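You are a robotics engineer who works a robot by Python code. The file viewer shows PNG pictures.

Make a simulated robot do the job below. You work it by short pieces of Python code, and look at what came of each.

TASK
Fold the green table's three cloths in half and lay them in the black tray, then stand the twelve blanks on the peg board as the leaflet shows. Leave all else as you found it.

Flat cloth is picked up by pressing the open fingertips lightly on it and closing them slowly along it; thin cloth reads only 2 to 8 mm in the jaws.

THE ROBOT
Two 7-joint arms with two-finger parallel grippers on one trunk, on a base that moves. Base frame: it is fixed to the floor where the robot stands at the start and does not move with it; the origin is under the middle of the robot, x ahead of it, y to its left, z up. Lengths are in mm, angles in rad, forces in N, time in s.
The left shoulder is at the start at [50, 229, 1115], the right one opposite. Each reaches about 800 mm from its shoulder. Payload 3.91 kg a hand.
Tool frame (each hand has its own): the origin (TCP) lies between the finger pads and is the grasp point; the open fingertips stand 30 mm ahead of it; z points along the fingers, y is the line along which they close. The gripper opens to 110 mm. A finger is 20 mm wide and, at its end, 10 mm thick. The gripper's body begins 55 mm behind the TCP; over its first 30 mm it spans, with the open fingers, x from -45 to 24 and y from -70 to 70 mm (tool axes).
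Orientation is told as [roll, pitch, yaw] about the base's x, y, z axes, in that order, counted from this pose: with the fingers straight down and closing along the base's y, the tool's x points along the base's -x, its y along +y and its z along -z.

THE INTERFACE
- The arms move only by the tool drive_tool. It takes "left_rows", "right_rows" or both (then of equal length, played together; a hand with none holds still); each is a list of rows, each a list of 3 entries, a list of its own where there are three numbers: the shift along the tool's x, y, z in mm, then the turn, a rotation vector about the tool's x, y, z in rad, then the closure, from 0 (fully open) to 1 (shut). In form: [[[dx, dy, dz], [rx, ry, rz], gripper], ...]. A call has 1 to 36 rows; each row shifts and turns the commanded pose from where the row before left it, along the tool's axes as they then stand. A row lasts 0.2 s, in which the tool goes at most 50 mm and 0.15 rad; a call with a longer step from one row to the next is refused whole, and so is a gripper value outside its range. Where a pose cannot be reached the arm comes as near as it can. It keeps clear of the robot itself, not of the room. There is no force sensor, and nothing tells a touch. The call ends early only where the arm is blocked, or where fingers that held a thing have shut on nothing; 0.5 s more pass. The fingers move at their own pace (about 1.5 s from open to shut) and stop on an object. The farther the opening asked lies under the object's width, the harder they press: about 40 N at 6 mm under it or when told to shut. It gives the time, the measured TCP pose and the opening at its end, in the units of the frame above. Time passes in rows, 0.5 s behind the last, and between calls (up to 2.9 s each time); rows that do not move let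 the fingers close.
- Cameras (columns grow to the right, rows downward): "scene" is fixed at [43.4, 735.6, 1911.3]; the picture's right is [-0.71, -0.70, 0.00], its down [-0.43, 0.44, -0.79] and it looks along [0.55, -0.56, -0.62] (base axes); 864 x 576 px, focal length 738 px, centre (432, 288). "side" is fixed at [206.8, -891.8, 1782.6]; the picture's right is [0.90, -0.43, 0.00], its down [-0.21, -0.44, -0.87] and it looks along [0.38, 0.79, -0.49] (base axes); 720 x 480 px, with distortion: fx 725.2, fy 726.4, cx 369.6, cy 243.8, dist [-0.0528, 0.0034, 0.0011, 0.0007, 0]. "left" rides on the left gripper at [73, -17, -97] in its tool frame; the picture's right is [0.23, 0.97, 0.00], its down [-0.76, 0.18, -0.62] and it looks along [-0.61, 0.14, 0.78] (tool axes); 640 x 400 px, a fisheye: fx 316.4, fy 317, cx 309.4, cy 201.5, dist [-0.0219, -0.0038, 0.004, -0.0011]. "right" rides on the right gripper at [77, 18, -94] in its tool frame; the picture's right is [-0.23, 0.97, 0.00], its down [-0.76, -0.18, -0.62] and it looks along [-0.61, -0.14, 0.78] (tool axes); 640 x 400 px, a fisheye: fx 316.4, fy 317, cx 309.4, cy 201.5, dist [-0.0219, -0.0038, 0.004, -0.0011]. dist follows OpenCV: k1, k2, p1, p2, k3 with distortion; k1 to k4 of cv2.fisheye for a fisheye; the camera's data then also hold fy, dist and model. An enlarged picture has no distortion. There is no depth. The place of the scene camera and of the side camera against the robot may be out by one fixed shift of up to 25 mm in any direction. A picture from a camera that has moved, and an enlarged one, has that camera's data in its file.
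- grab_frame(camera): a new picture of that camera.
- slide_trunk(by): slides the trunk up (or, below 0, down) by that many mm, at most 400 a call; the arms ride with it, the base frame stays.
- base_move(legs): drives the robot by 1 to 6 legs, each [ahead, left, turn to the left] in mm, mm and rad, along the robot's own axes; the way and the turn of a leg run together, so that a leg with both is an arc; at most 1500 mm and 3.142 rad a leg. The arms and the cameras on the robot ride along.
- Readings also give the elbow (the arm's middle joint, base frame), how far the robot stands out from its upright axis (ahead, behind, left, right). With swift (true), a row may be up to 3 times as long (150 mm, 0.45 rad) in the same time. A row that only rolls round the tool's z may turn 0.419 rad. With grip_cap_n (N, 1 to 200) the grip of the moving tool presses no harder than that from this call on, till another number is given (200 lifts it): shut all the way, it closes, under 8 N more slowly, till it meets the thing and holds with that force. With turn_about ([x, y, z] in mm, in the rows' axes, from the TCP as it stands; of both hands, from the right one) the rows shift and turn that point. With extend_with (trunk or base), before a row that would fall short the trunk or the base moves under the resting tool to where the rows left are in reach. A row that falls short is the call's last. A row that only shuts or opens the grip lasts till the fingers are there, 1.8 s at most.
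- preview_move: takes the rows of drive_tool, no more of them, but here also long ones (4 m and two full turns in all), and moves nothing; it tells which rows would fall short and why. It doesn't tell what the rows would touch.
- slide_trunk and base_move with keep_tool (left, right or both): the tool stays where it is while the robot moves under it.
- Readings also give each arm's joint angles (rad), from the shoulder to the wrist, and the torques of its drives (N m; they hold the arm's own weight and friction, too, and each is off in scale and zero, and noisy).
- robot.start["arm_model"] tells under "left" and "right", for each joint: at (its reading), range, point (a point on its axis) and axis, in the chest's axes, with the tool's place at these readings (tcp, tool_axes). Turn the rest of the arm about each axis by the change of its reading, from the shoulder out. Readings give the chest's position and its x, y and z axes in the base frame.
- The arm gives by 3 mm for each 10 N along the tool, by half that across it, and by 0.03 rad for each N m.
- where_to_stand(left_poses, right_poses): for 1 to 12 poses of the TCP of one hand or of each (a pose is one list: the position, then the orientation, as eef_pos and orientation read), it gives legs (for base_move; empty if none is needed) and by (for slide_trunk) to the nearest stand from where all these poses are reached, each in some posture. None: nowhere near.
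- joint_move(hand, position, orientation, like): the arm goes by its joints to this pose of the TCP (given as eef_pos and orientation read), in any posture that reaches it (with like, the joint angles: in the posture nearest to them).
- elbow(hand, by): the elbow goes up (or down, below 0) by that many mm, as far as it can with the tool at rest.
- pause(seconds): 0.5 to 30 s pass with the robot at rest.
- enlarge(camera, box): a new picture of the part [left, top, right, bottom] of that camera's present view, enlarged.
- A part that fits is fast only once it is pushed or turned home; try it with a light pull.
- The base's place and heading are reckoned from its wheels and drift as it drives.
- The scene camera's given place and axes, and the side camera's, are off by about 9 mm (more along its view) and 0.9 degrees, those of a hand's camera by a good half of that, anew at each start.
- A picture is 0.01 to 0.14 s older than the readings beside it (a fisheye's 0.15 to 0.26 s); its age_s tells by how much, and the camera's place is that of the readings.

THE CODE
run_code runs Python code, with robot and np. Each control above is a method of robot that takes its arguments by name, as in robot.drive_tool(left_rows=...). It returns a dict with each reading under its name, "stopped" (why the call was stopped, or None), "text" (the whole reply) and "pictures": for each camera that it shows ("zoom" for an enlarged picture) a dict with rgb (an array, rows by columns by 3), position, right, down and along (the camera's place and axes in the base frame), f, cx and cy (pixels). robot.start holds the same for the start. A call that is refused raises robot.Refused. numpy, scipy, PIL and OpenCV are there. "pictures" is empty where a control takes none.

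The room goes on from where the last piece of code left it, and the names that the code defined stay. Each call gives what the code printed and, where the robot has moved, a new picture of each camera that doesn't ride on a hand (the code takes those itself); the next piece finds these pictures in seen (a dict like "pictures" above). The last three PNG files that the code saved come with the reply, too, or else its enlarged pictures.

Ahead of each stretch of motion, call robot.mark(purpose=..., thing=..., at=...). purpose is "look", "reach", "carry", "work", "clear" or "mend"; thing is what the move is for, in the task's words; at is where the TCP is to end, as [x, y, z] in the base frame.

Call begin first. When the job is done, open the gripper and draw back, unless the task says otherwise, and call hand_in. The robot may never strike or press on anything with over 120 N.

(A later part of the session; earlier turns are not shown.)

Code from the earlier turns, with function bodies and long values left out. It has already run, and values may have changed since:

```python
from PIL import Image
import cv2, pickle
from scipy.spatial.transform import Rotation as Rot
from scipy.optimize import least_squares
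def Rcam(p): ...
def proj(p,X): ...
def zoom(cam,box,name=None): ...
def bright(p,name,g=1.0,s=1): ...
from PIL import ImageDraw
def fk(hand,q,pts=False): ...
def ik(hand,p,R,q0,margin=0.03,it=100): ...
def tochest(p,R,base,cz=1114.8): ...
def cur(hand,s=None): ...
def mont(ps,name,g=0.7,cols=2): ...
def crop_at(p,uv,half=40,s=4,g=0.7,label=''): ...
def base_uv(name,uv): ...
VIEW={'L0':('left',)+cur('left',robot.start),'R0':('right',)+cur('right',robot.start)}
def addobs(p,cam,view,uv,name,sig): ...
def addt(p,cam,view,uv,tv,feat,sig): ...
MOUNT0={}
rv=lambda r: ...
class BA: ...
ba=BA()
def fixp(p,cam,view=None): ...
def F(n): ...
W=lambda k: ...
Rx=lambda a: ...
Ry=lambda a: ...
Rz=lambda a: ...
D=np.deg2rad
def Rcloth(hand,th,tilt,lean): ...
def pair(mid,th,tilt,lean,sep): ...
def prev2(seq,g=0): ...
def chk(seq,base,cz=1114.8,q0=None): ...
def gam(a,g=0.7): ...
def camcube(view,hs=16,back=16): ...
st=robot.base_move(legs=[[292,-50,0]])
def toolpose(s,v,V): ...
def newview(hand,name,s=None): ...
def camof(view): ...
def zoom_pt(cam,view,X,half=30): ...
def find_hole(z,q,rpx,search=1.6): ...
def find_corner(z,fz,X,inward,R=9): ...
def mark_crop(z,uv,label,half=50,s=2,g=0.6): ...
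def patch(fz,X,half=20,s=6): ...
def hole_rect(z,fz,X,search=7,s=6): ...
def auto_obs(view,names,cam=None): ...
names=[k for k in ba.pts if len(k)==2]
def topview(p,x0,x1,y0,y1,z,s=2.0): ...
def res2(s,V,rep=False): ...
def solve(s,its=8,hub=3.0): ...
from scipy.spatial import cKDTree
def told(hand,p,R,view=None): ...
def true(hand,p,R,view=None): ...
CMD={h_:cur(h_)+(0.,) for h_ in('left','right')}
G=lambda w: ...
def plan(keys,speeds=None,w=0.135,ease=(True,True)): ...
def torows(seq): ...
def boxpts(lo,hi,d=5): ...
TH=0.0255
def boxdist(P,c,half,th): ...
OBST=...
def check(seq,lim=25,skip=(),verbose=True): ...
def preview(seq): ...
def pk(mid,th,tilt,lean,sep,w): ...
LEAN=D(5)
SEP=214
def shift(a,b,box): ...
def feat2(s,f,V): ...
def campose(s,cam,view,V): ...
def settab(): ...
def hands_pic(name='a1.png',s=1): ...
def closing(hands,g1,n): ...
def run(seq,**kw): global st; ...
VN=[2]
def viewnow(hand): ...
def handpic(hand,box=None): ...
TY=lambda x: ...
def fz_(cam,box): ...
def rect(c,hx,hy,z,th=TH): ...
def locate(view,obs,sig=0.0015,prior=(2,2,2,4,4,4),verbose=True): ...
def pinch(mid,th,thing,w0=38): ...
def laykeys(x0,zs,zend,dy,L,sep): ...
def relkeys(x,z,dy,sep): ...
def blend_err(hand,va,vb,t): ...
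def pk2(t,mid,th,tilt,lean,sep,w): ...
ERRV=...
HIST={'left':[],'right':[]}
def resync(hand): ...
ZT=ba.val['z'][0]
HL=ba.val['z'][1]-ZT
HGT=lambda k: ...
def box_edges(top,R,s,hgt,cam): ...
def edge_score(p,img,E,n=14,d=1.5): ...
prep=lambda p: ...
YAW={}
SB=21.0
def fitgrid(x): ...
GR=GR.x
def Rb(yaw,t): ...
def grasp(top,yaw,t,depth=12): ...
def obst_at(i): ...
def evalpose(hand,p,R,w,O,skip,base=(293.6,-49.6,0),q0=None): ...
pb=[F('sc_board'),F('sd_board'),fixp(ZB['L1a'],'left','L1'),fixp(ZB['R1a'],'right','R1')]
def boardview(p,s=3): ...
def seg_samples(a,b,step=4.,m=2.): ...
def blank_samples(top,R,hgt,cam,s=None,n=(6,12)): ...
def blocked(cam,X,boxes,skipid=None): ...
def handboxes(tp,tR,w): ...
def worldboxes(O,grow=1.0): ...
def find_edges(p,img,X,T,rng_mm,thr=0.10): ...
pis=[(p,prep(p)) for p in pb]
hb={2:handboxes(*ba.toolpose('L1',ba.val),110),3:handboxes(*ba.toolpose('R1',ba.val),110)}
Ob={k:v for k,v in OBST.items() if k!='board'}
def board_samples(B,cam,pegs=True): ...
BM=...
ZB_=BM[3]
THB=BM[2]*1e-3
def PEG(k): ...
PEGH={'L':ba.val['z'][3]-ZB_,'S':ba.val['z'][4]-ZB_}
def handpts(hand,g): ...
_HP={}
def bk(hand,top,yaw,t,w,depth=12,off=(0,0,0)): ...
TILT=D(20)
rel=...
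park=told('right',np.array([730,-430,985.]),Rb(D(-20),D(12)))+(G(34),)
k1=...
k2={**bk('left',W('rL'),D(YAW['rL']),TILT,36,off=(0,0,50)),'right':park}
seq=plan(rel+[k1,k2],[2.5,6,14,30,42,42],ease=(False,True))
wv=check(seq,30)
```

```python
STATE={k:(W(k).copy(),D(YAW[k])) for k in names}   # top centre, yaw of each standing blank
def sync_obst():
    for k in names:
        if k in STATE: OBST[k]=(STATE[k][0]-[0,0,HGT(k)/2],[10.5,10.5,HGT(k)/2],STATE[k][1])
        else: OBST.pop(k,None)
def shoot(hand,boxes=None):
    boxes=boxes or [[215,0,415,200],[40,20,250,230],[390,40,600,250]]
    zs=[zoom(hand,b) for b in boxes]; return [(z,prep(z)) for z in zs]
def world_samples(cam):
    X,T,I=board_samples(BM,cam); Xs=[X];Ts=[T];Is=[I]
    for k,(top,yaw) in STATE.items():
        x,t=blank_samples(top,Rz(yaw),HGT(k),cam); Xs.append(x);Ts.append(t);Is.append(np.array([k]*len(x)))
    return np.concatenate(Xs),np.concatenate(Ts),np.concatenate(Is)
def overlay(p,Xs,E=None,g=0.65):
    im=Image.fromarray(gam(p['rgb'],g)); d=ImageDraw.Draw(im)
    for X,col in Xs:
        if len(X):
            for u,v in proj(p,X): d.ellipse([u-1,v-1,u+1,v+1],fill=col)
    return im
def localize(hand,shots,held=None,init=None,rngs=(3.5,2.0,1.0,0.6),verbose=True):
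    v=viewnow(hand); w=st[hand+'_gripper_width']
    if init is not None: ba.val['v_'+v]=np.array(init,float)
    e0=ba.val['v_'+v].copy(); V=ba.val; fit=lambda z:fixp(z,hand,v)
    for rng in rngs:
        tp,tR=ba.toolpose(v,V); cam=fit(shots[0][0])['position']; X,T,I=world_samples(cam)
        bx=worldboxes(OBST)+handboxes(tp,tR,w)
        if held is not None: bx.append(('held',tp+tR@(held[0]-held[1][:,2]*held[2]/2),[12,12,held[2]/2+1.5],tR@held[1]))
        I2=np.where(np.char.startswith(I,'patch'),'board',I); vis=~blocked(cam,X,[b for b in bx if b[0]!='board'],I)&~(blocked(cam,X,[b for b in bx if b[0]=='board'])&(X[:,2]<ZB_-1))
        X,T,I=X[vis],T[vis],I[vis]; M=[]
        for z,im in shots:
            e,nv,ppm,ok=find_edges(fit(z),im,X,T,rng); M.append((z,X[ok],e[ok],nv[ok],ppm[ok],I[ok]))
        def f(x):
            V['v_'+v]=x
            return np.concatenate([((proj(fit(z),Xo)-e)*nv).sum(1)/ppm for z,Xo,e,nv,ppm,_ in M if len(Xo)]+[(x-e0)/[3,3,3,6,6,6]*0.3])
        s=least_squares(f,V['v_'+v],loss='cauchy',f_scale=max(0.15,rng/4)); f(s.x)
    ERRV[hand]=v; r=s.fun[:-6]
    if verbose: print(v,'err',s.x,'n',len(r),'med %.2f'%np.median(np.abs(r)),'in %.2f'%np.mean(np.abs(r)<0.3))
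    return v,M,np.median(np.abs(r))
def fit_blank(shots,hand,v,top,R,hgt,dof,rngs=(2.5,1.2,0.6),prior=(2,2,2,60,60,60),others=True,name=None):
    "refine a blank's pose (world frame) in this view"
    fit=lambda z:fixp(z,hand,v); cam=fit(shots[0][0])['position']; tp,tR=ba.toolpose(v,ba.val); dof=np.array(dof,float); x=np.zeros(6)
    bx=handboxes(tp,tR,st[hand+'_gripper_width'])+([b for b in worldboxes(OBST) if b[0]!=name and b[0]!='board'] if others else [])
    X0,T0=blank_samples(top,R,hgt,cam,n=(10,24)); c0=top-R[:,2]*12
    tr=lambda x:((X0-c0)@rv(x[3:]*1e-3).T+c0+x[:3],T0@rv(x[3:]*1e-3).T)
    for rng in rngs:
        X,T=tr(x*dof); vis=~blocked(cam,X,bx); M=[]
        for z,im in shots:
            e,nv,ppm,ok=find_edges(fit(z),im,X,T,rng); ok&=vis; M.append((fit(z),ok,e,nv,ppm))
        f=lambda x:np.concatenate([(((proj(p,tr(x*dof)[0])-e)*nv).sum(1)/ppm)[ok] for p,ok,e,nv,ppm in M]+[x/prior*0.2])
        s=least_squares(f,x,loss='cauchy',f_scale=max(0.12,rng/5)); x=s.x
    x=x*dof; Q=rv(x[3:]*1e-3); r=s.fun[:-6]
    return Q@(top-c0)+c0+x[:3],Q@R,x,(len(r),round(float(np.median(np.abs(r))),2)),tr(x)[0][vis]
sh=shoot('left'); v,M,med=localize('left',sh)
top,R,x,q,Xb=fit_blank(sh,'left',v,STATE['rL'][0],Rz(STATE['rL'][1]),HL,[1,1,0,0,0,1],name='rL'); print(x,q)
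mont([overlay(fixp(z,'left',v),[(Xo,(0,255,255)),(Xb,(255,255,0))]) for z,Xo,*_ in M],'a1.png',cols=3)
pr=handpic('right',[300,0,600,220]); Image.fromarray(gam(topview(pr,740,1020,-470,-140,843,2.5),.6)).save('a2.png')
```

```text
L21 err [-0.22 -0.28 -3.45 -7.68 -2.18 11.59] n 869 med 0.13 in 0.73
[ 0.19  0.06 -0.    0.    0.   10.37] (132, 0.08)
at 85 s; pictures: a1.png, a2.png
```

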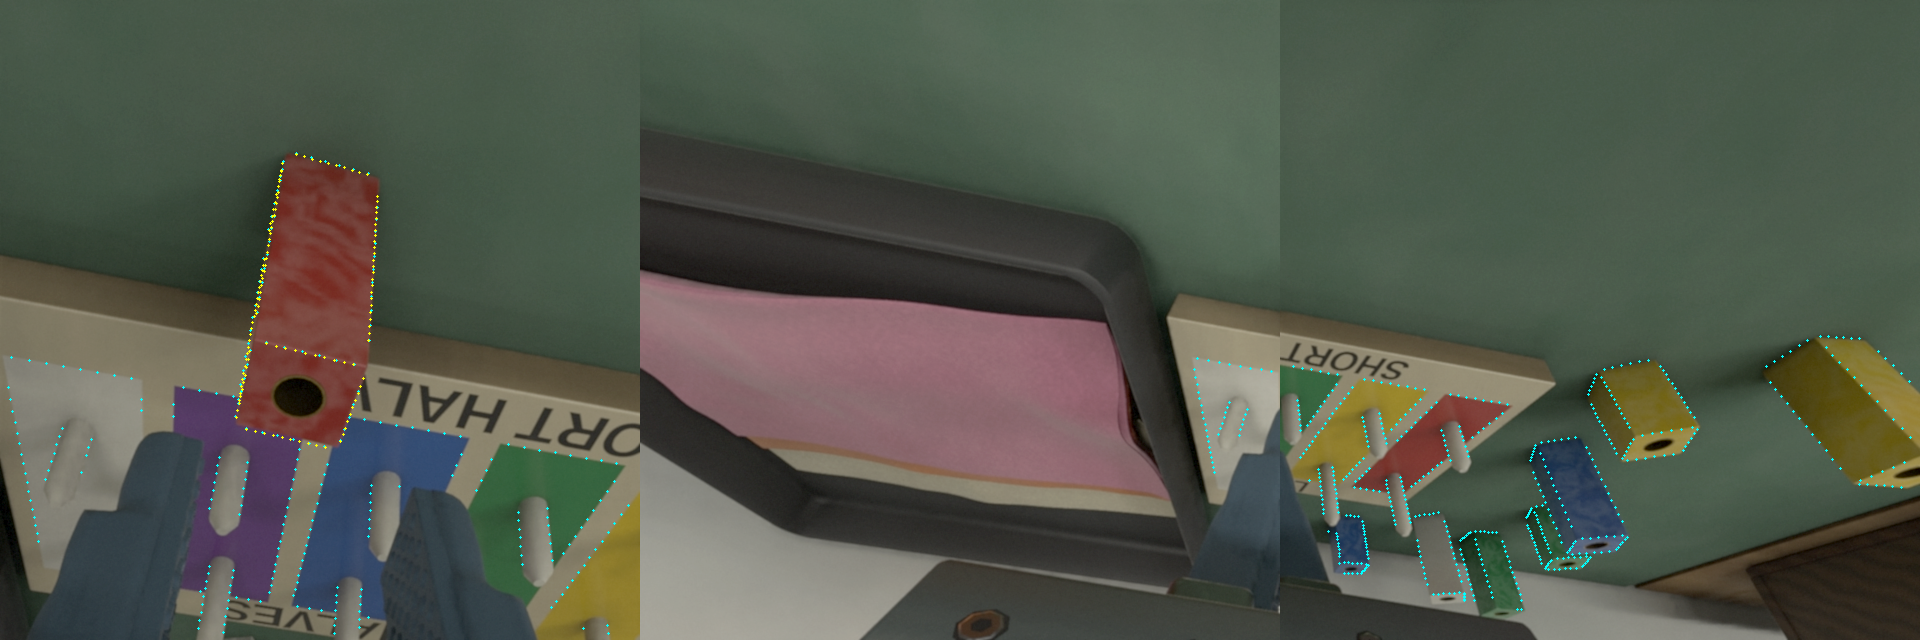

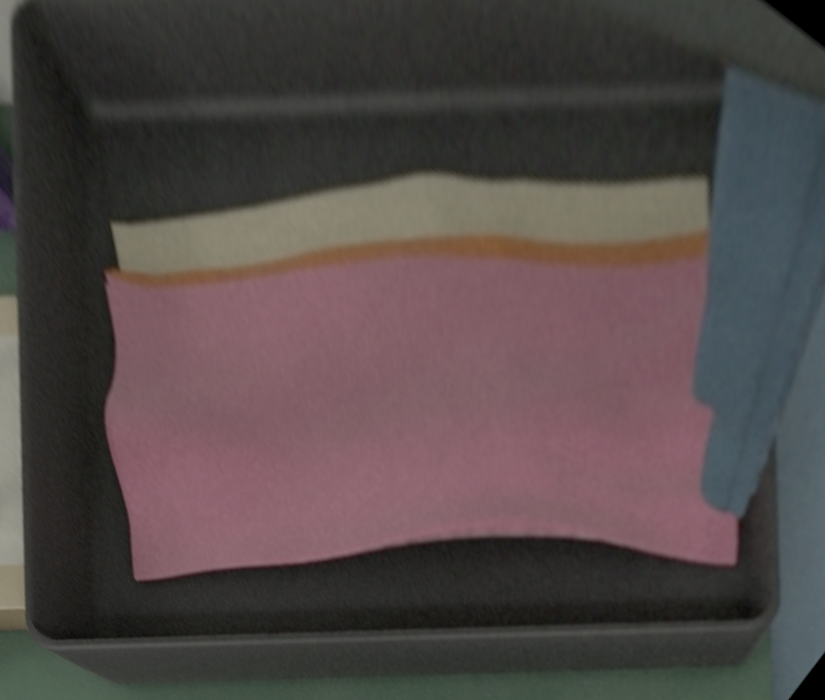

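```python
DEPTH=8
def viewnow(hand):
    VN[0]+=1; v=hand[0].upper()+str(VN[0]); VIEW[v]=(hand,CMD[hand][0].copy(),CMD[hand][1].copy()); ba.val['v_'+v]=ba.val['v_'+ERRV[hand]].copy(); return v
HELD={}
def heldpts(hand):
    top,R,hg=HELD[hand][:3]; return boxpts([-10.5,-10.5,-hg],[10.5,10.5,0],3)@R.T+top
def check(seq,lim=25,skip=(),verbose=True):
    worst={}; Q={h_:np.array(st[h_+'_joint angles']) for h_ in('left','right')}; cz=st['chest position'][2]; b=[*st['chest position'][:2],0]
    def note(k,d,i):
        if d<lim and d<worst.get(k,(1e9,))[0]: worst[k]=(round(float(d),1),i)
    full=[]; last={h_:CMD[h_] for h_ in seq[0]}
    for i,P in enumerate(seq):
        full.append((i-.5,{h_:((P[h_][0]+last[h_][0])/2,rv(Rot.from_matrix(P[h_][1]@last[h_][1].T).as_rotvec()/2)@last[h_][1],P[h_][2]) for h_ in P})); full.append((i,P)); last=P
    for i,P in full:
        pts={}
        for h_ in('left','right'):
            p,R,g=P.get(h_,CMD[h_]); tp,tR=true(h_,p,R)
            if h_ in HELD: g=min(g,G(SB))
            pts[h_]=handpts(h_,g)@tR.T+tp
            if h_ not in P: continue
            Q[h_],e,er=ik(h_,*tochest(p,R,b,cz),Q[h_]); 
            if e>1: note(h_+' IK',-e,i)
            J=fk(h_,Q[h_],True)[2]+[b[0],b[1],cz]; arm=np.linspace(J[3],J[5],12)
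            hp=heldpts(h_)@tR.T+tp if h_ in HELD else None
            for k,(c,hf,th) in OBST.items():
                if k in skip: continue
                c=np.array(c);hf=np.array(hf)
                note(h_+' '+k,boxdist(pts[h_],c,hf,th),i)
                if k in('shelf','leaflet','woodbox','wall'): note(h_+' arm '+k,boxdist(arm,c,hf,th)-55,i)
                if hp is not None and k not in('table',): note('held '+k,boxdist(hp,c,hf,th),i)
        note('hands',cKDTree(pts['left']).query(pts['right'],distance_upper_bound=80)[0].min()-15,i)
    if verbose: print(len(seq),'rows; near:',worst)
    return worst
COL={'r':'red','y':'yellow','g':'green','b':'blue','p':'purple','w':'white'}
NAME=lambda k:('long ' if k[1]=='L' else 'short ')+COL[k[0]]+' blank'
def go(seq,hand,purpose,k,**kw):
    t=robot.preview_move(**torows(seq))['text']
    if 'every row is in reach' not in t: print(t); raise SystemExit
    robot.mark(purpose=purpose,thing=NAME(k),at=seq[-1][hand][0].round(0).tolist()); run(seq,**kw)
    if st['stopped']: HIST[hand]=[]; raise SystemExit
def look_pick(hand,k,name='a1.png'):
    sh=shoot(hand); v,M,med=localize(hand,sh)
    top,R,x,q,Xb=fit_blank(sh,hand,v,STATE[k][0],Rz(STATE[k][1]),HGT(k),[1,1,0,0,0,1],name=k); print(k,'moved by',x,q)
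    mont([overlay(fixp(z,hand,v),[(Xo,(0,255,255)),(Xb,(255,255,0))]).resize((480,480)) for z,Xo,*_ in M],name,cols=3)
    if med>0.3 or np.abs(x[:2]).max()>2 or abs(x[5])>80: print('unsure'); raise SystemExit
    STATE[k]=(top,STATE[k][1]+x[5]*1e-3); sync_obst()
def pick(hand,k,t,turn=0,w=34,depth=DEPTH):
    top,yaw=STATE[k]; yaw=yaw+turn
    seq=plan([bk(hand,top,yaw,t,w,depth,off=(0,0,28)),bk(hand,top,yaw,t,w,depth)],[16,11])
    wv=check(seq,8)
    if any(d<1.5 for d,_ in wv.values()): print('too near'); raise SystemExit
    seq.append({hand:seq[-1][hand][:2]+(G(16),)})
    go(seq,hand,'reach',k)
    p,R=grasp(top,yaw,t,depth); HELD[hand]=(R.T@(top-p),R.T@Rz(yaw),HGT(k),k); STATE.pop(k); sync_obst()
    if not 16.8<st[hand+'_gripper_width']<23: print('grip?'); raise SystemExit
def hk(hand,bottom,yaw,w=16):
    "key that puts the held blank upright with its bottom centre there"
    top,Rh,hg,_=HELD[hand]; R=Rz(yaw)@Rh.T; p=np.array(bottom,float)+[0,0,hg]-R@top
    return {hand:told(hand,p,R)+(G(w),)}
def held_now(hand):
    tp,tR=true(hand,*CMD[hand][:2]); top,Rh,hg,_=HELD[hand]; R=tR@Rh
    return tp+tR@top-R[:,2]*hg,np.arctan2(R[1,0],R[0,0])
GAP=13
def carry(hand,k,vias,speeds=None,lim=4):
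    b,yaw=held_now(hand); tgt=PEG(k)+[0,0,PEGH[k[1]]+GAP]
    pts=[b]+[np.array(v,float) for v in vias]+[tgt]; L=np.r_[0,np.cumsum([np.linalg.norm((pts[i+1]-pts[i])[:2]) for i in range(len(pts)-1)])]; L/=L[-1]
    keys=[hk(hand,p,yaw+(THB-yaw)*min(1,l*1.15)) for p,l in zip(pts[1:],L[1:])]
    seq=plan(keys,speeds or [24]+[38]*(len(keys)-2)+[28])
    wv=check(seq,22)
    if any(d<lim for kk,(d,i) in wv.items() if i>1): print('too near'); raise SystemExit
    go(seq,hand,'carry',k); resync(hand)
def look_place(hand,k,name='a1.png'):
    sh=shoot(hand,[[225,10,405,190],[60,10,270,220],[370,30,580,240]]); v,M,med=localize(hand,sh,held=HELD[hand])
    tp,tR=ba.toolpose(v,ba.val); top,Rh,hg,_=HELD[hand]
    t2,R2,x,q,Xb=fit_blank(sh[:1],hand,v,tp+tR@top,tR@Rh,hg,[1,1,1,1,1,1],prior=(1,1,1,15,25,15),others=False,rngs=(2.0,1.0,0.5))
    HELD[hand]=(tR.T@(t2-tp),tR.T@R2,hg,k); bot=t2-R2[:,2]*hg
    print('held change',x,q,'bottom-peg',bot-PEG(k)-[0,0,PEGH[k[1]]],'lean',R2[:2,2]*1e3)
    mont([overlay(fixp(z,hand,v),[(Xo,(0,255,255)),(Xb,(255,255,0))]) for z,Xo,*_ in M[:1]]+[overlay(fixp(z,hand,v),[(Xo,(0,255,255))]) for z,Xo,*_ in M[1:]],name,cols=3)
    return med,q,x
look_pick('left','rL')
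pick('left','rL',TILT)
b,_=held_now('left')
carry('left','rL',[b+[0,0,35],[775,-45,897],[840,60,906]])
look_place('left','rL','a2.png')
```

```text
L23 err [ 0.19  0.5  -3.59 -5.38 -0.54 17.8 ] n 868 med 0.13 in 0.73
rL moved by [ 0.2   0.06  0.    0.    0.   10.05] (132, 0.08)
5 rows; near: {'left rL': (6.5, 4)}
left at [745.  -77.9 900.4] lag [ 0.76  1.14 -0.65] [ 3.  0. 13.] w 20.6 tq [12.26, 0.17, 4.34, -1.99, -0.09, -0.13, -0.05]
t 87.5 chest [293.6, -49.6, 1113.1]
9 rows; near: {'held board': (16.0, -0.5), 'left shelf': (13.2, 6), 'left arm shelf': (17.0, 6.5), 'held peg_rL': (13.0, 8), 'held peg_yL': (21.5, 6.5)}
left at [856.7  88.6 971.1] lag [-1.19  1.89 -0.04] [1. 2. 6.] w 20.6 tq [14.13, -0.82, 4.31, -1.95, -0.22, -0.24, 0.03]
t 89.7 chest [293.6, -49.7, 1113.1]
L24 err [-0.43  1.18 -3.66 -1.63 -0.58  2.75] n 975 med 0.15 in 0.72
held change [ 0.55  0.45  0.21 -0.56 -1.21 48.18] (79, 0.04) bottom-peg [-1.02  2.27 13.15] lean [-0.59 -3.57]
at 90 s; pictures: scene, side, a1.png, a2.png
```

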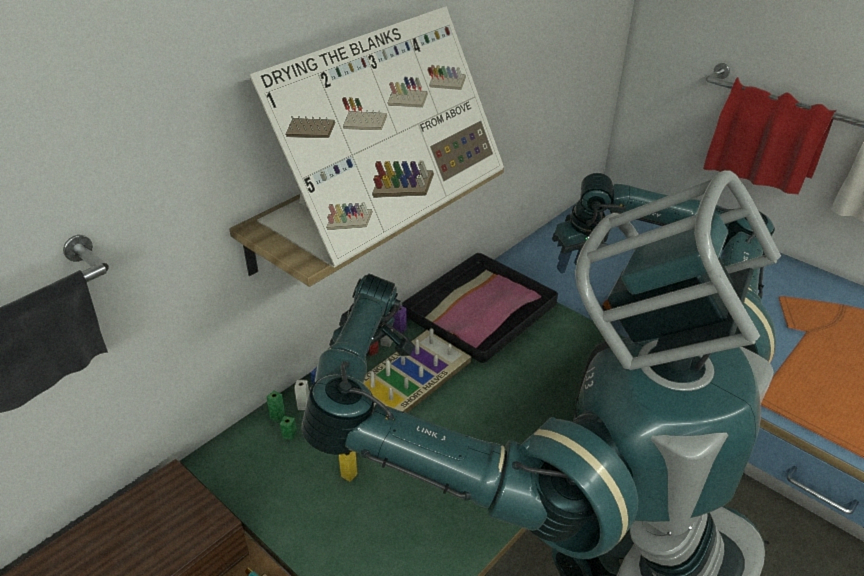

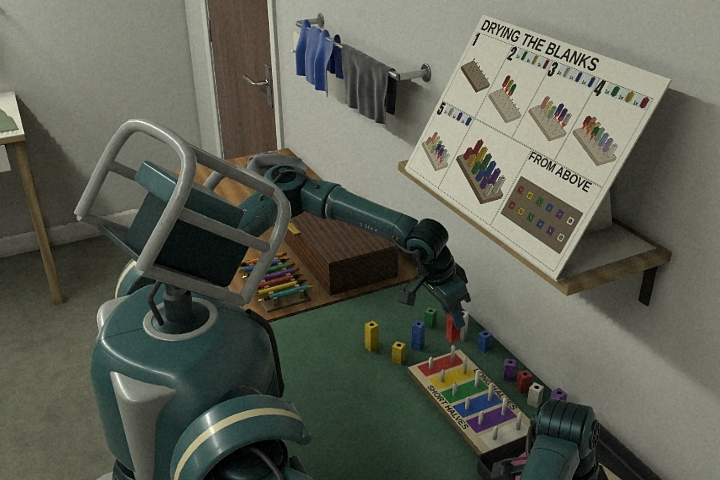

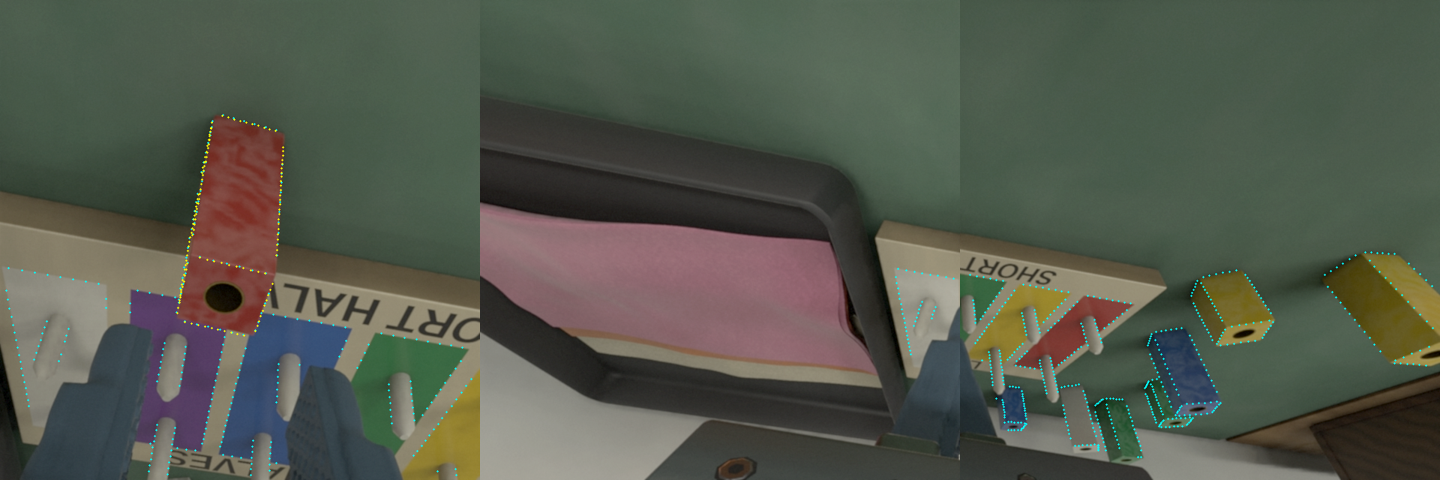

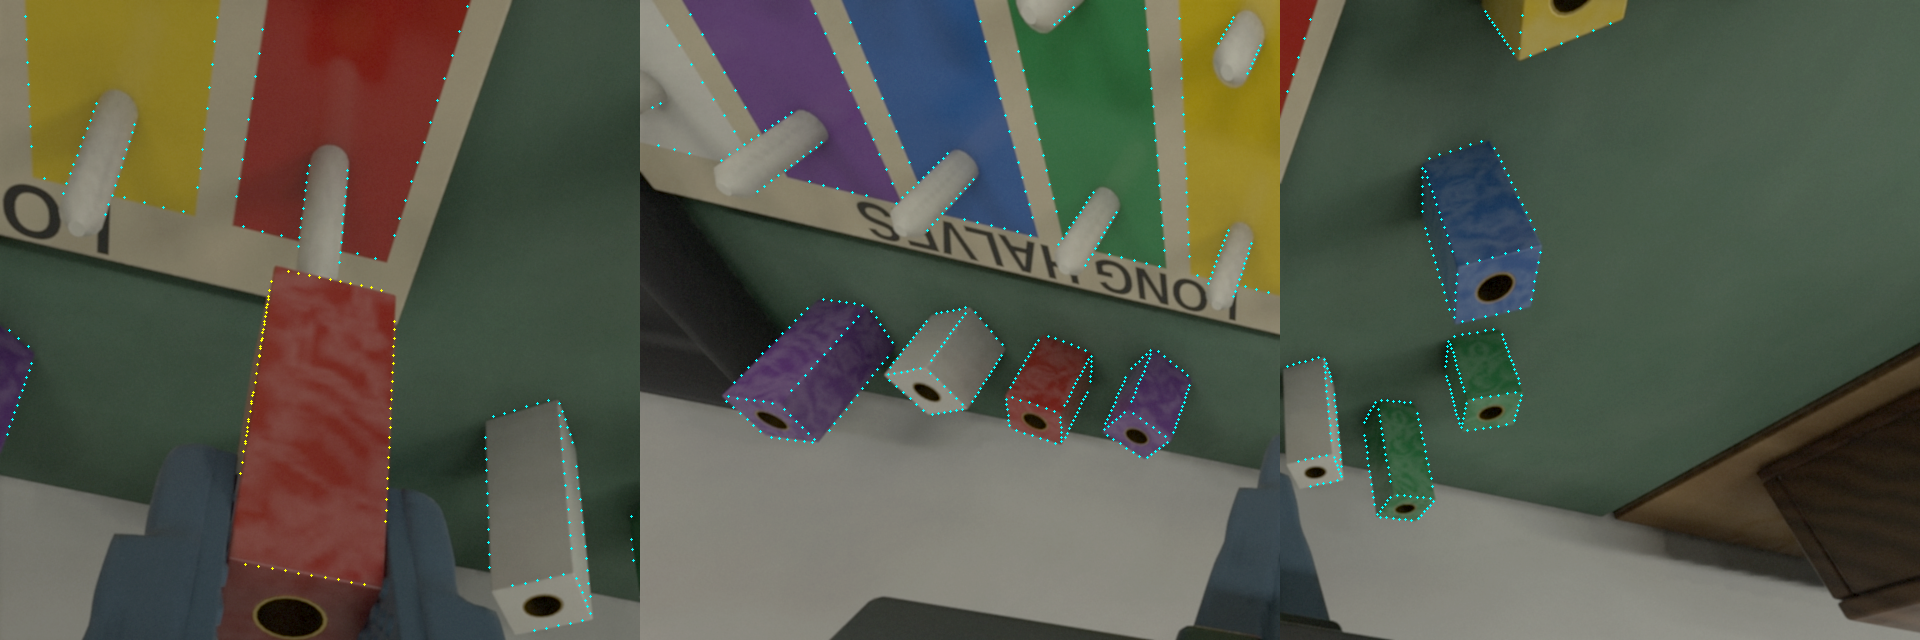

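```python
def blank_samples(top,R,hgt,cam,s=None,n=(6,12)):
    s=s or SB; C=np.array([[1,1],[-1,1],[-1,-1],[1,-1]])*s/2; T=np.array([top+R@[a,b,0] for a,b in C]); Bm=T-R[:,2]*hgt
    cs=[]
    for i in range(4):
        nn=R@np.r_[(C[i]+C[(i+1)%4])/s,0]; d=cam-(T[i]+T[(i+1)%4])/2; cs.append(nn@d/np.linalg.norm(d))
    E=[]
    for i in range(4):
        j=(i+1)%4; E.append((T[i],T[j]))
        if cs[i]>0.15: E.append((Bm[i],Bm[j]))
        a_,b_=cs[i],cs[i-1]
        if (a_>0)!=(b_>0) or min(a_,b_)>0.15: E.append((T[i],Bm[i]))
    X=[];Tn=[]
    for a_,b_ in E:
        L=np.linalg.norm(b_-a_); m=n[1] if L>30 else n[0]; t=np.linspace(.12,.88,m)[:,None]
        X.append(a_+(b_-a_)*t); Tn.append(np.tile((b_-a_)/L,(m,1)))
    a=np.linspace(0,2*np.pi,2*n[0],endpoint=False)
    X.append(top+np.c_[np.cos(a),np.sin(a),0*a]@R.T*4.45); Tn.append(np.c_[-np.sin(a),np.cos(a),0*a]@R.T)
    return np.concatenate(X),np.concatenate(Tn)
def look_place(hand,k,name='a1.png'):
    sh=shoot(hand,[[210,30,420,240],[60,0,270,210],[370,10,580,220],[230,0,400,120]]); v,M,med=localize(hand,sh,held=HELD[hand])
    tp,tR=ba.toolpose(v,ba.val); top,Rh,hg,_=HELD[hand]
    t2,R2,x,q,Xb=fit_blank(sh[:1],hand,v,tp+tR@top,tR@Rh,hg,[1,1,1,1,1,1],prior=(.5,.5,.5,3,10,1),others=False,rngs=(2.0,1.0,0.5))
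    HELD[hand]=(tR.T@(t2-tp),tR.T@R2,hg,k); bot=t2-R2[:,2]*hg
    print('held change',x,q,'bottom-peg',bot-PEG(k)-[0,0,PEGH[k[1]]],'lean',R2[:2,2]*1e3)
    mont([overlay(fixp(z,hand,v),[(Xo,(0,255,255)),(Xb,(255,255,0))]) for z,Xo,*_ in M[:1]]+[overlay(fixp(z,hand,v),[(Xo,(0,255,255))]) for z,Xo,*_ in M[1:3]],name,cols=3)
    return med,q,x
p,R=grasp(np.zeros(3),0,TILT,DEPTH); HELD['left']=(R.T@(-p),R.T,HL,'rL')
look_place('left','rL','a2.png')
print(HELD['left'][0],R.T@(-p))
```

```text
L25 err [-0.41  1.22 -3.69 -1.94 -0.36  2.85] n 1281 med 0.14 in 0.74
held change [ 0.51  0.04  0.2  -3.38 -0.05 -0.29] (76, 0.06) bottom-peg [-1.11  1.74 13.11] lean [ 0.59 -0.44]
[-3.28  0.07  9.47] [-2.74  0.    9.48]
at 90 s; pictures: a2.png
```

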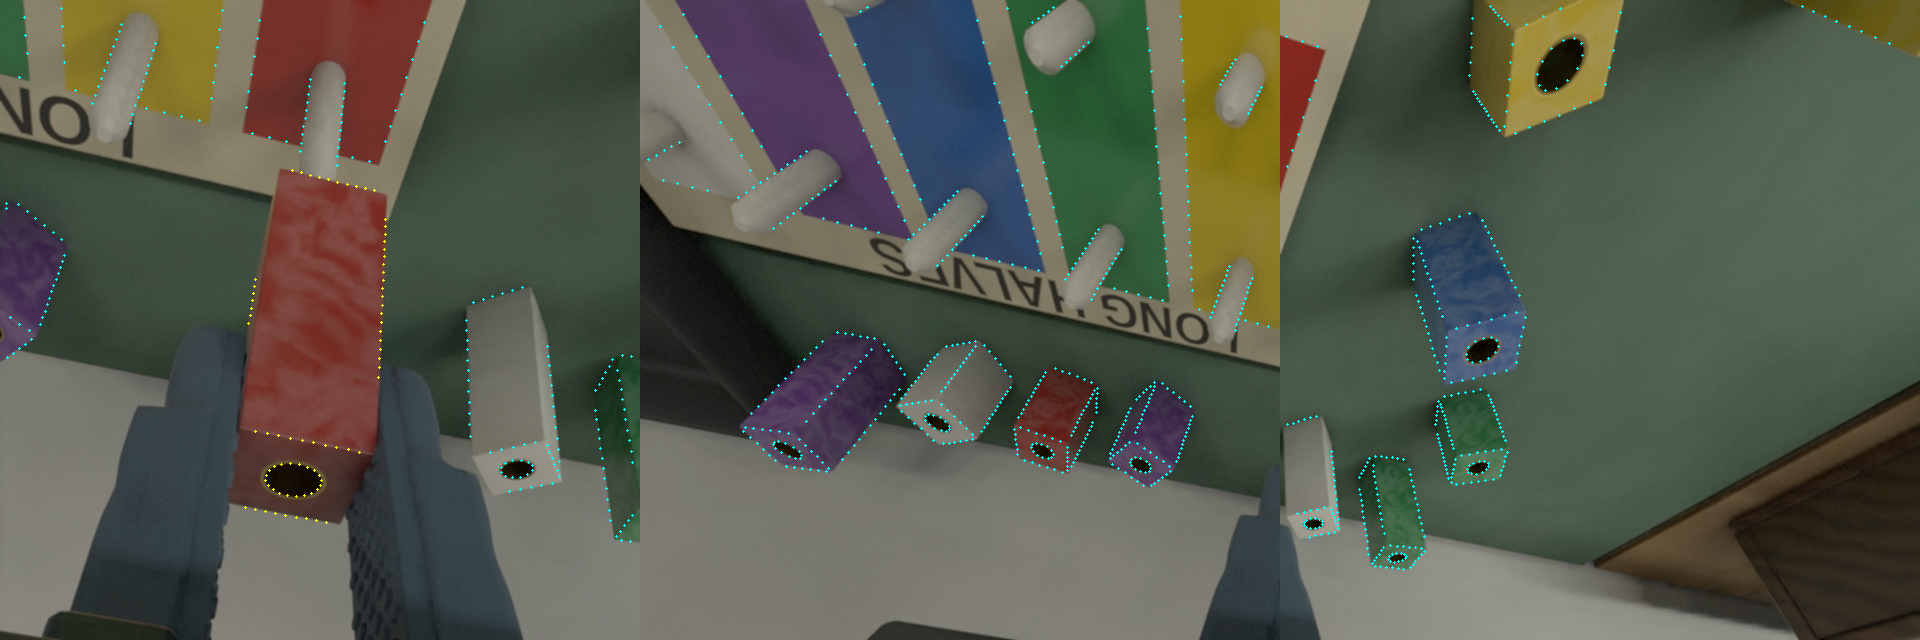

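```python
def insert(hand,k,press=1.2):
    P=PEG(k); hp=PEGH[k[1]]
    seq=plan([hk(hand,P+[0,0,hp+5],THB),hk(hand,P+[0,0,hp-9],THB),hk(hand,P+[0,0,6],THB),hk(hand,P-[0,0,press],THB)],[6,5,10,5])
    z0=cur(hand)[0]-CMD[hand][0]
    go(seq,hand,'carry',k); lag=cur(hand)[0]-CMD[hand][0]-z0; print('lag change',lag); return lag
def look_seat(hand,k,name='a1.png'):
    sh=shoot(hand,[[210,30,420,240],[60,0,270,210],[370,10,580,220]]); keep=ERRV[hand]; v,M,med=localize(hand,sh,held=HELD[hand])
    tp,tR=ba.toolpose(v,ba.val); top,Rh,hg,_=HELD[hand]
    t2,R2,x,q,Xb=fit_blank(sh[:1],hand,v,tp+tR@top,tR@Rh,hg,[1,1,1,1,1,1],prior=(.7,.5,1.5,3,15,1),others=False,rngs=(2.0,1.0,0.5))
    bot=t2-R2[:,2]*hg; print('slip',x,q,'bottom-seat',bot-PEG(k),'lean',R2[:2,2]*1e3)
    overlay(fixp(sh[0][0],hand,v),[(M[0][1],(0,255,255)),(Xb,(255,255,0))]).save(name); ERRV[hand]=keep
    return bot-PEG(k)
insert('left','rL'); look_seat('left','rL')
bright(zoom('side',[400,300,520,390]),'a2.png',0.65)
```

```text
left at [857.7  86.7 916.9] lag [-0.28  0.83  1.08] [ 3. -0.  8.] w 20.6 tq [13.52, -0.25, 4.19, -1.19, 0.08, -0.2, -0.05]
t 92.0 chest [293.4, -49.8, 1113.0]
lag change [-0.07 -0.12  1.14]
L26 err [-0.12  2.06 -2.65 -3.08 -4.46  4.25] n 1022 med 0.15 in 0.73
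slip [ 0.04 -0.05 -0.03  0.26  2.09  0.02] (77, 0.05) bottom-seat [ 0.51  0.73 -0.16] lean [-2.01  0.87]
at 92 s; pictures: scene, side, a1.png, a2.png
```

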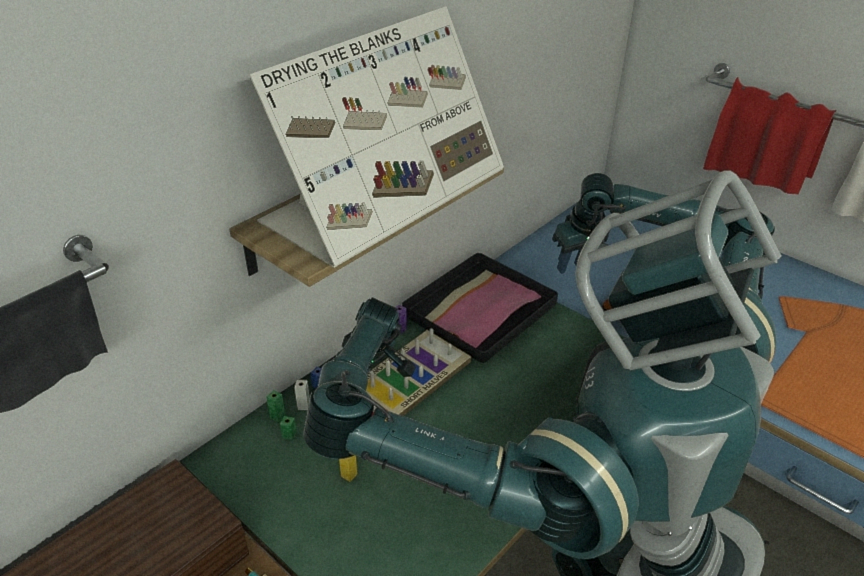

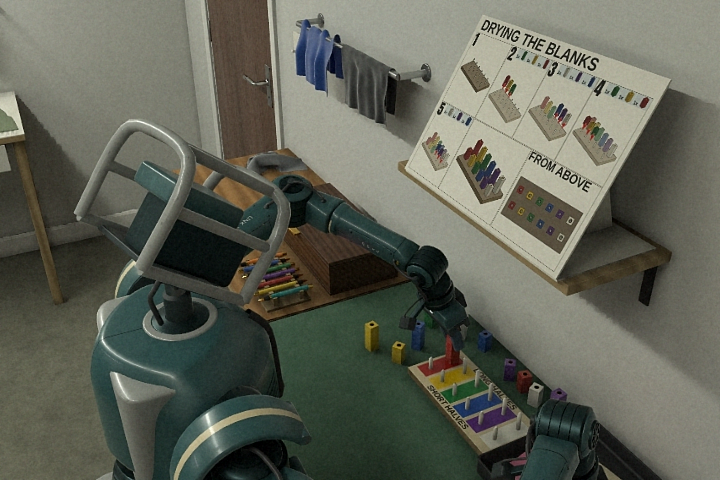

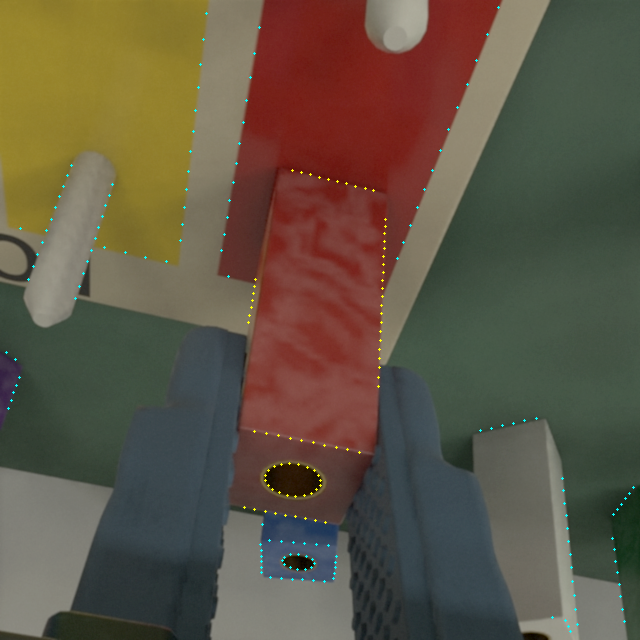

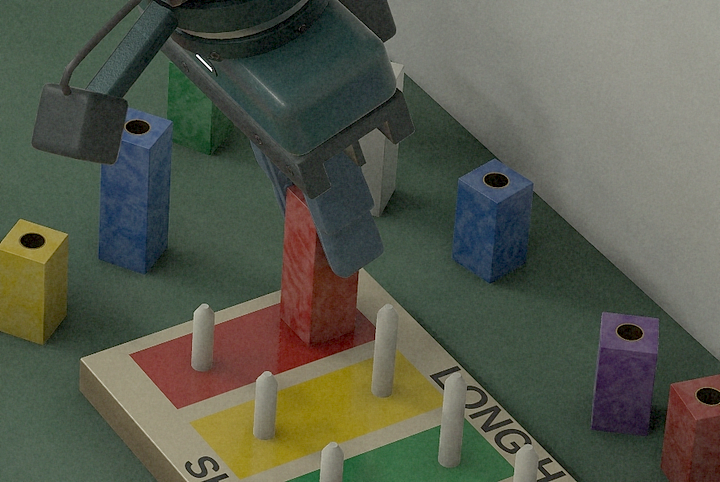

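```python
def release(hand,k,up=30,w=29):
    p,R,_=CMD[hand]; HELD.pop(hand); STATE[k]=(PEG(k)+[0,0,HGT(k)],THB); sync_obst()
    CMD[hand]=(p,R,G(SB))
    seq=[{hand:(p,R,G(w))}]+[{hand:(p+[0,0,dz],R,G(w))} for dz in(up*.2,up*.55,up)]
    wv=check(seq,4,verbose=False); 
    if any(d<1 for d,_ in wv.values()): print(wv)
    go(seq,hand,'clear',k); resync(hand)
def approach(hand,k,t,vias=(),turn=0,w=34,hover=45,lim=6):
    top,yaw=STATE[k]; yaw=yaw+turn; tp,tR=true(hand,*CMD[hand][:2]); p1,R1=grasp(top,yaw,t,DEPTH); p1=p1+[0,0,hover]
    pts=[tp]+[np.array(v,float) for v in vias]+[p1]; L=np.r_[0,np.cumsum([np.linalg.norm(pts[i+1]-pts[i]) for i in range(len(pts)-1)])]; L/=L[-1]
    r=Rot.from_matrix(R1@tR.T).as_rotvec()
    keys=[{hand:told(hand,p,rv(r*l)@tR)+(G(w),)} for p,l in zip(pts[1:],L[1:])]
    seq=plan(keys,40); wv=check(seq,20)
    if any(d<lim for kk,(d,i) in wv.items() if i>0.6): print('too near'); raise SystemExit
    go(seq,hand,'reach',k); resync(hand)
release('left','rL')
approach('left','yL',TILT,[[810,145,956]])
look_pick('left','yL')
pick('left','yL',TILT)
b,_=held_now('left')
carry('left','yL',[b+[0,0,35],[765,165,892],[812,70,902]])
look_place('left','yL','a2.png')
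```

```text
left at [857.2  87.2 946.1] lag [-0.78  1.33  0.28] [ 1. -0.  5.] w 29.5 tq [14.09, -0.06, 4.48, -2.41, -0.09, -0.24, -0.05]
t 93.5 chest [293.6, -49.7, 1113.0]
6 rows; near: {'left rL': (7.6, -0.5)}
left at [736.6 213.3 946.5] lag [-1.15  0.01  0.34] [ 1. -5.  4.] w 33.4 tq [9.39, -2.36, 4.36, -1.57, -0.08, -0.16, -0.01]
t 95.1 chest [293.6, -49.6, 1113.7]
L27 err [ 2.28 -0.78 -2.42 -0.26 -8.19 -2.17] n 975 med 0.15 in 0.74
yL moved by [-0.12  0.17  0.    0.    0.    0.34] (118, 0.05)
5 rows; near: {'left yL': (6.5, 4)}
left at [735.3 215.8 900.7] lag [0.35 0.34 0.81] [ 2. -3. -1.] w 20.6 tq [9.51, -1.12, 4.08, -0.24, -0.15, -0.17, 0.0]
t 97.2 chest [293.6, -49.7, 1113.6]
10 rows; near: {'held yS': (20.1, 2.5), 'left shelf': (18.7, 7.5), 'held rL': (13.6, 7.5), 'held peg_yL': (13.0, 9), 'left arm shelf': (20.4, 9)}
left at [857.1  44.4 969.6] lag [ 0.26  0.37 -0.37] [2. 1. 5.] w 20.6 tq [14.4, 0.19, 4.22, -1.99, -0.21, -0.32, 0.02]
t 99.6 chest [293.6, -49.7, 1113.0]
L28 err [-0.35  1.9  -3.63 -0.39  7.95  1.95] n 1378 med 0.26 in 0.53
held change [ 2.45  0.18 -0.08  0.2   0.52 -0.19] (73, 0.08) bottom-peg [-1.24  3.09 11.48] lean [17.   -0.57]
at 100 s; pictures: scene, side, a1.png, a2.png
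```

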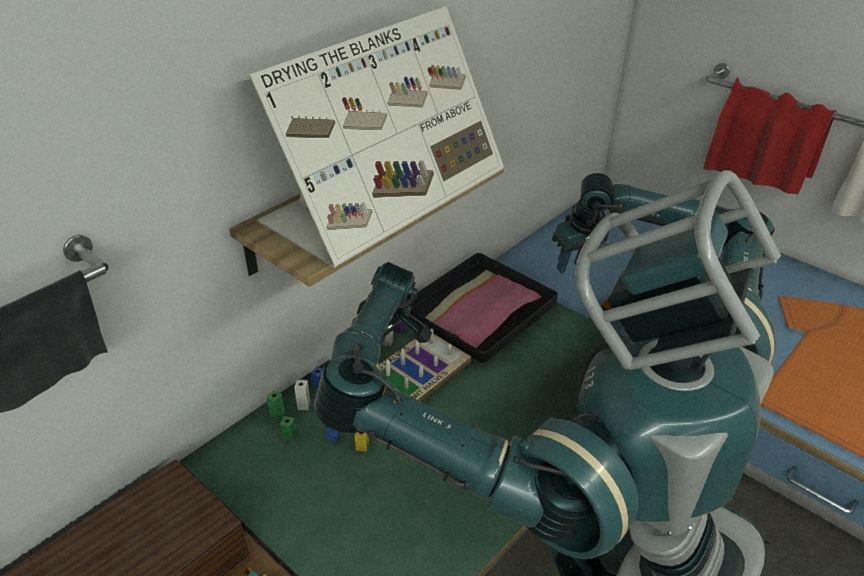

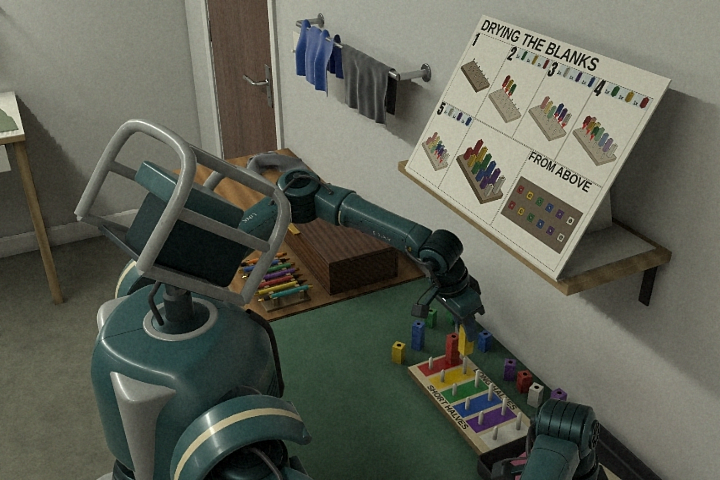

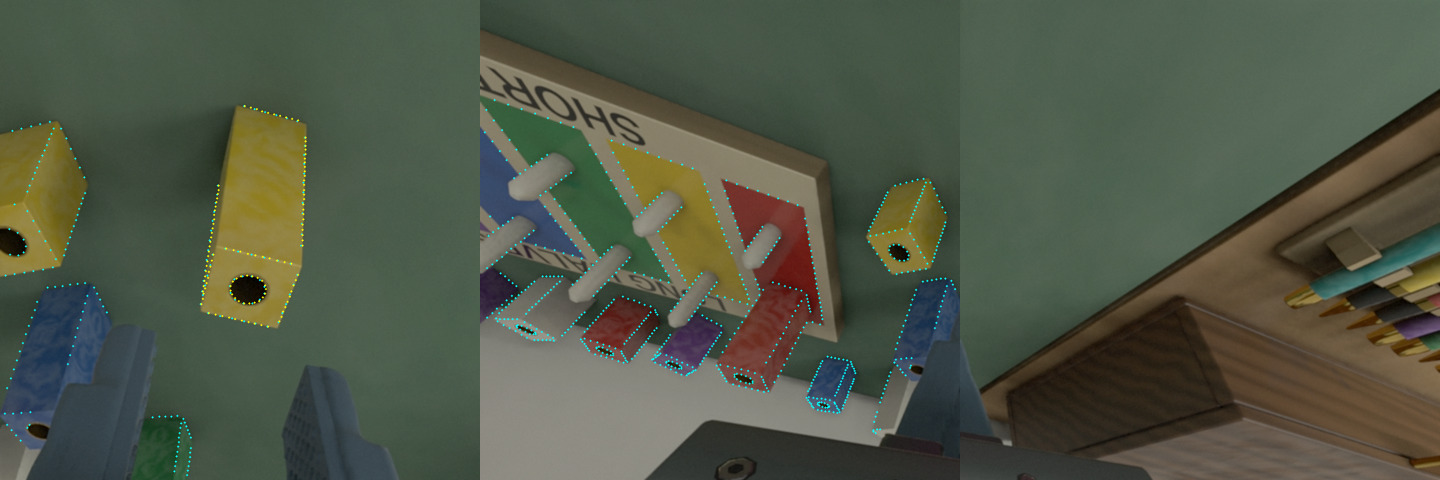

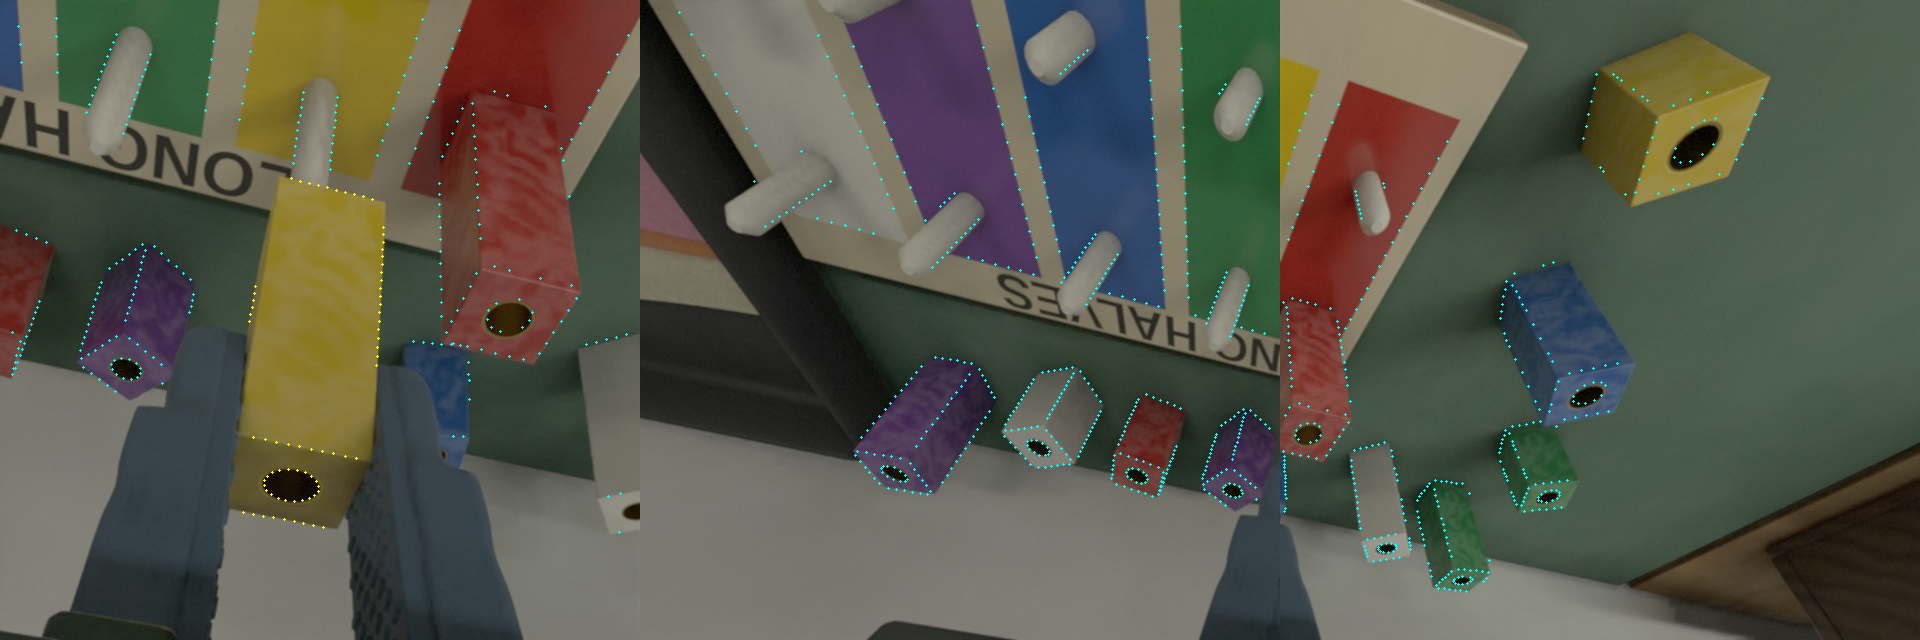

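```python
def localize(hand,shots,held=None,init=None,rngs=(3.5,2.5,1.8,1.2,0.8,0.6),verbose=True,only=None,view=None):
    v=view or viewnow(hand); w=st[hand+'_gripper_width']
    e0=ba.val['v_'+v].copy()
    if init is not None: ba.val['v_'+v]=np.array(init,float)
    V=ba.val; fit=lambda z:fixp(z,hand,v)
    for rng in rngs:
        tp,tR=ba.toolpose(v,V); cam=fit(shots[0][0])['position']; X,T,I=world_samples(cam)
        bx=worldboxes(OBST)+handboxes(tp,tR,w)
        if held is not None: bx.append(('held',tp+tR@(held[0]-held[1][:,2]*held[2]/2),[12,12,held[2]/2+1.5],tR@held[1]))
        vis=~blocked(cam,X,[b for b in bx if b[0]!='board'],I)&~(blocked(cam,X,[b for b in bx if b[0]=='board'])&(X[:,2]<ZB_-1))
        isb=np.char.str_len(I)>2
        if only=='board': vis&=isb
        if only=='blanks': vis&=~isb
        X,T,I=X[vis],T[vis],I[vis]; M=[]
        for z,im in shots:
            e,nv,ppm,ok=find_edges(fit(z),im,X,T,rng); M.append((z,X[ok],e[ok],nv[ok],ppm[ok],I[ok]))
        def f(x):
            V['v_'+v]=x; o,R=ba.campose(hand,v,V); out=[]
            for z,Xo,e,nv,ppm,_ in M:
                c=(Xo-o)@R; uv=c[:,:2]/c[:,2:]*z['f']+[z['cx'],z['cy']]; out.append(((uv-e)*nv).sum(1)/ppm)
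            return np.concatenate(out+[(x-e0)/[3,3,3,6,6,6]*0.3])
        s=least_squares(f,V['v_'+v],loss='cauchy',f_scale=max(0.15,rng/4)); f(s.x)
    ERRV[hand]=v; r=s.fun[:-6]
    if verbose: print(v,'err',s.x,'n',len(r),'med %.2f'%np.median(np.abs(r)),'in %.2f'%np.mean(np.abs(r)<0.3))
    return v,M,np.median(np.abs(r))
sh=shoot('left',[[210,30,420,240],[60,0,270,210],[370,10,580,220],[230,0,400,120]])
for init in(ba.val['v_L25'],ba.val['v_L28'],ba.val['v_L27']):
    for only in(None,'board','blanks'):
        print(only,end=' '); localize('left',sh,held=HELD['left'],init=init.copy(),only=only)
```

```text
None L29 err [-1.8   1.85 -3.6   0.02  2.49  3.6 ] n 1643 med 0.16 in 0.72
board L30 err [-2.17  1.98 -3.61 -0.72  1.11  4.01] n 520 med 0.04 in 0.98
blanks L31 err [-1.46  1.61 -3.34 -0.14  4.73  5.65] n 1128 med 0.22 in 0.67
None L32 err [-1.8   1.85 -3.6   0.02  2.49  3.6 ] n 1643 med 0.16 in 0.72
board L33 err [-2.17  1.98 -3.61 -0.71  1.11  4.01] n 520 med 0.04 in 0.98
blanks L34 err [-1.46  1.61 -3.35 -0.14  4.74  5.65] n 1128 med 0.22 in 0.67
None L35 err [-1.8   1.85 -3.6   0.02  2.49  3.6 ] n 1643 med 0.16 in 0.72
board L36 err [-2.17  1.98 -3.61 -0.72  1.1   4.01] n 520 med 0.04 in 0.98
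blanks L37 err [  6.21   5.63  -3.39 -18.92  39.42 -19.  ] n 914 med 0.43 in 0.39
at 100 s; pictures: 345_zoom.png, 346_zoom.png, 347_zoom.png
```

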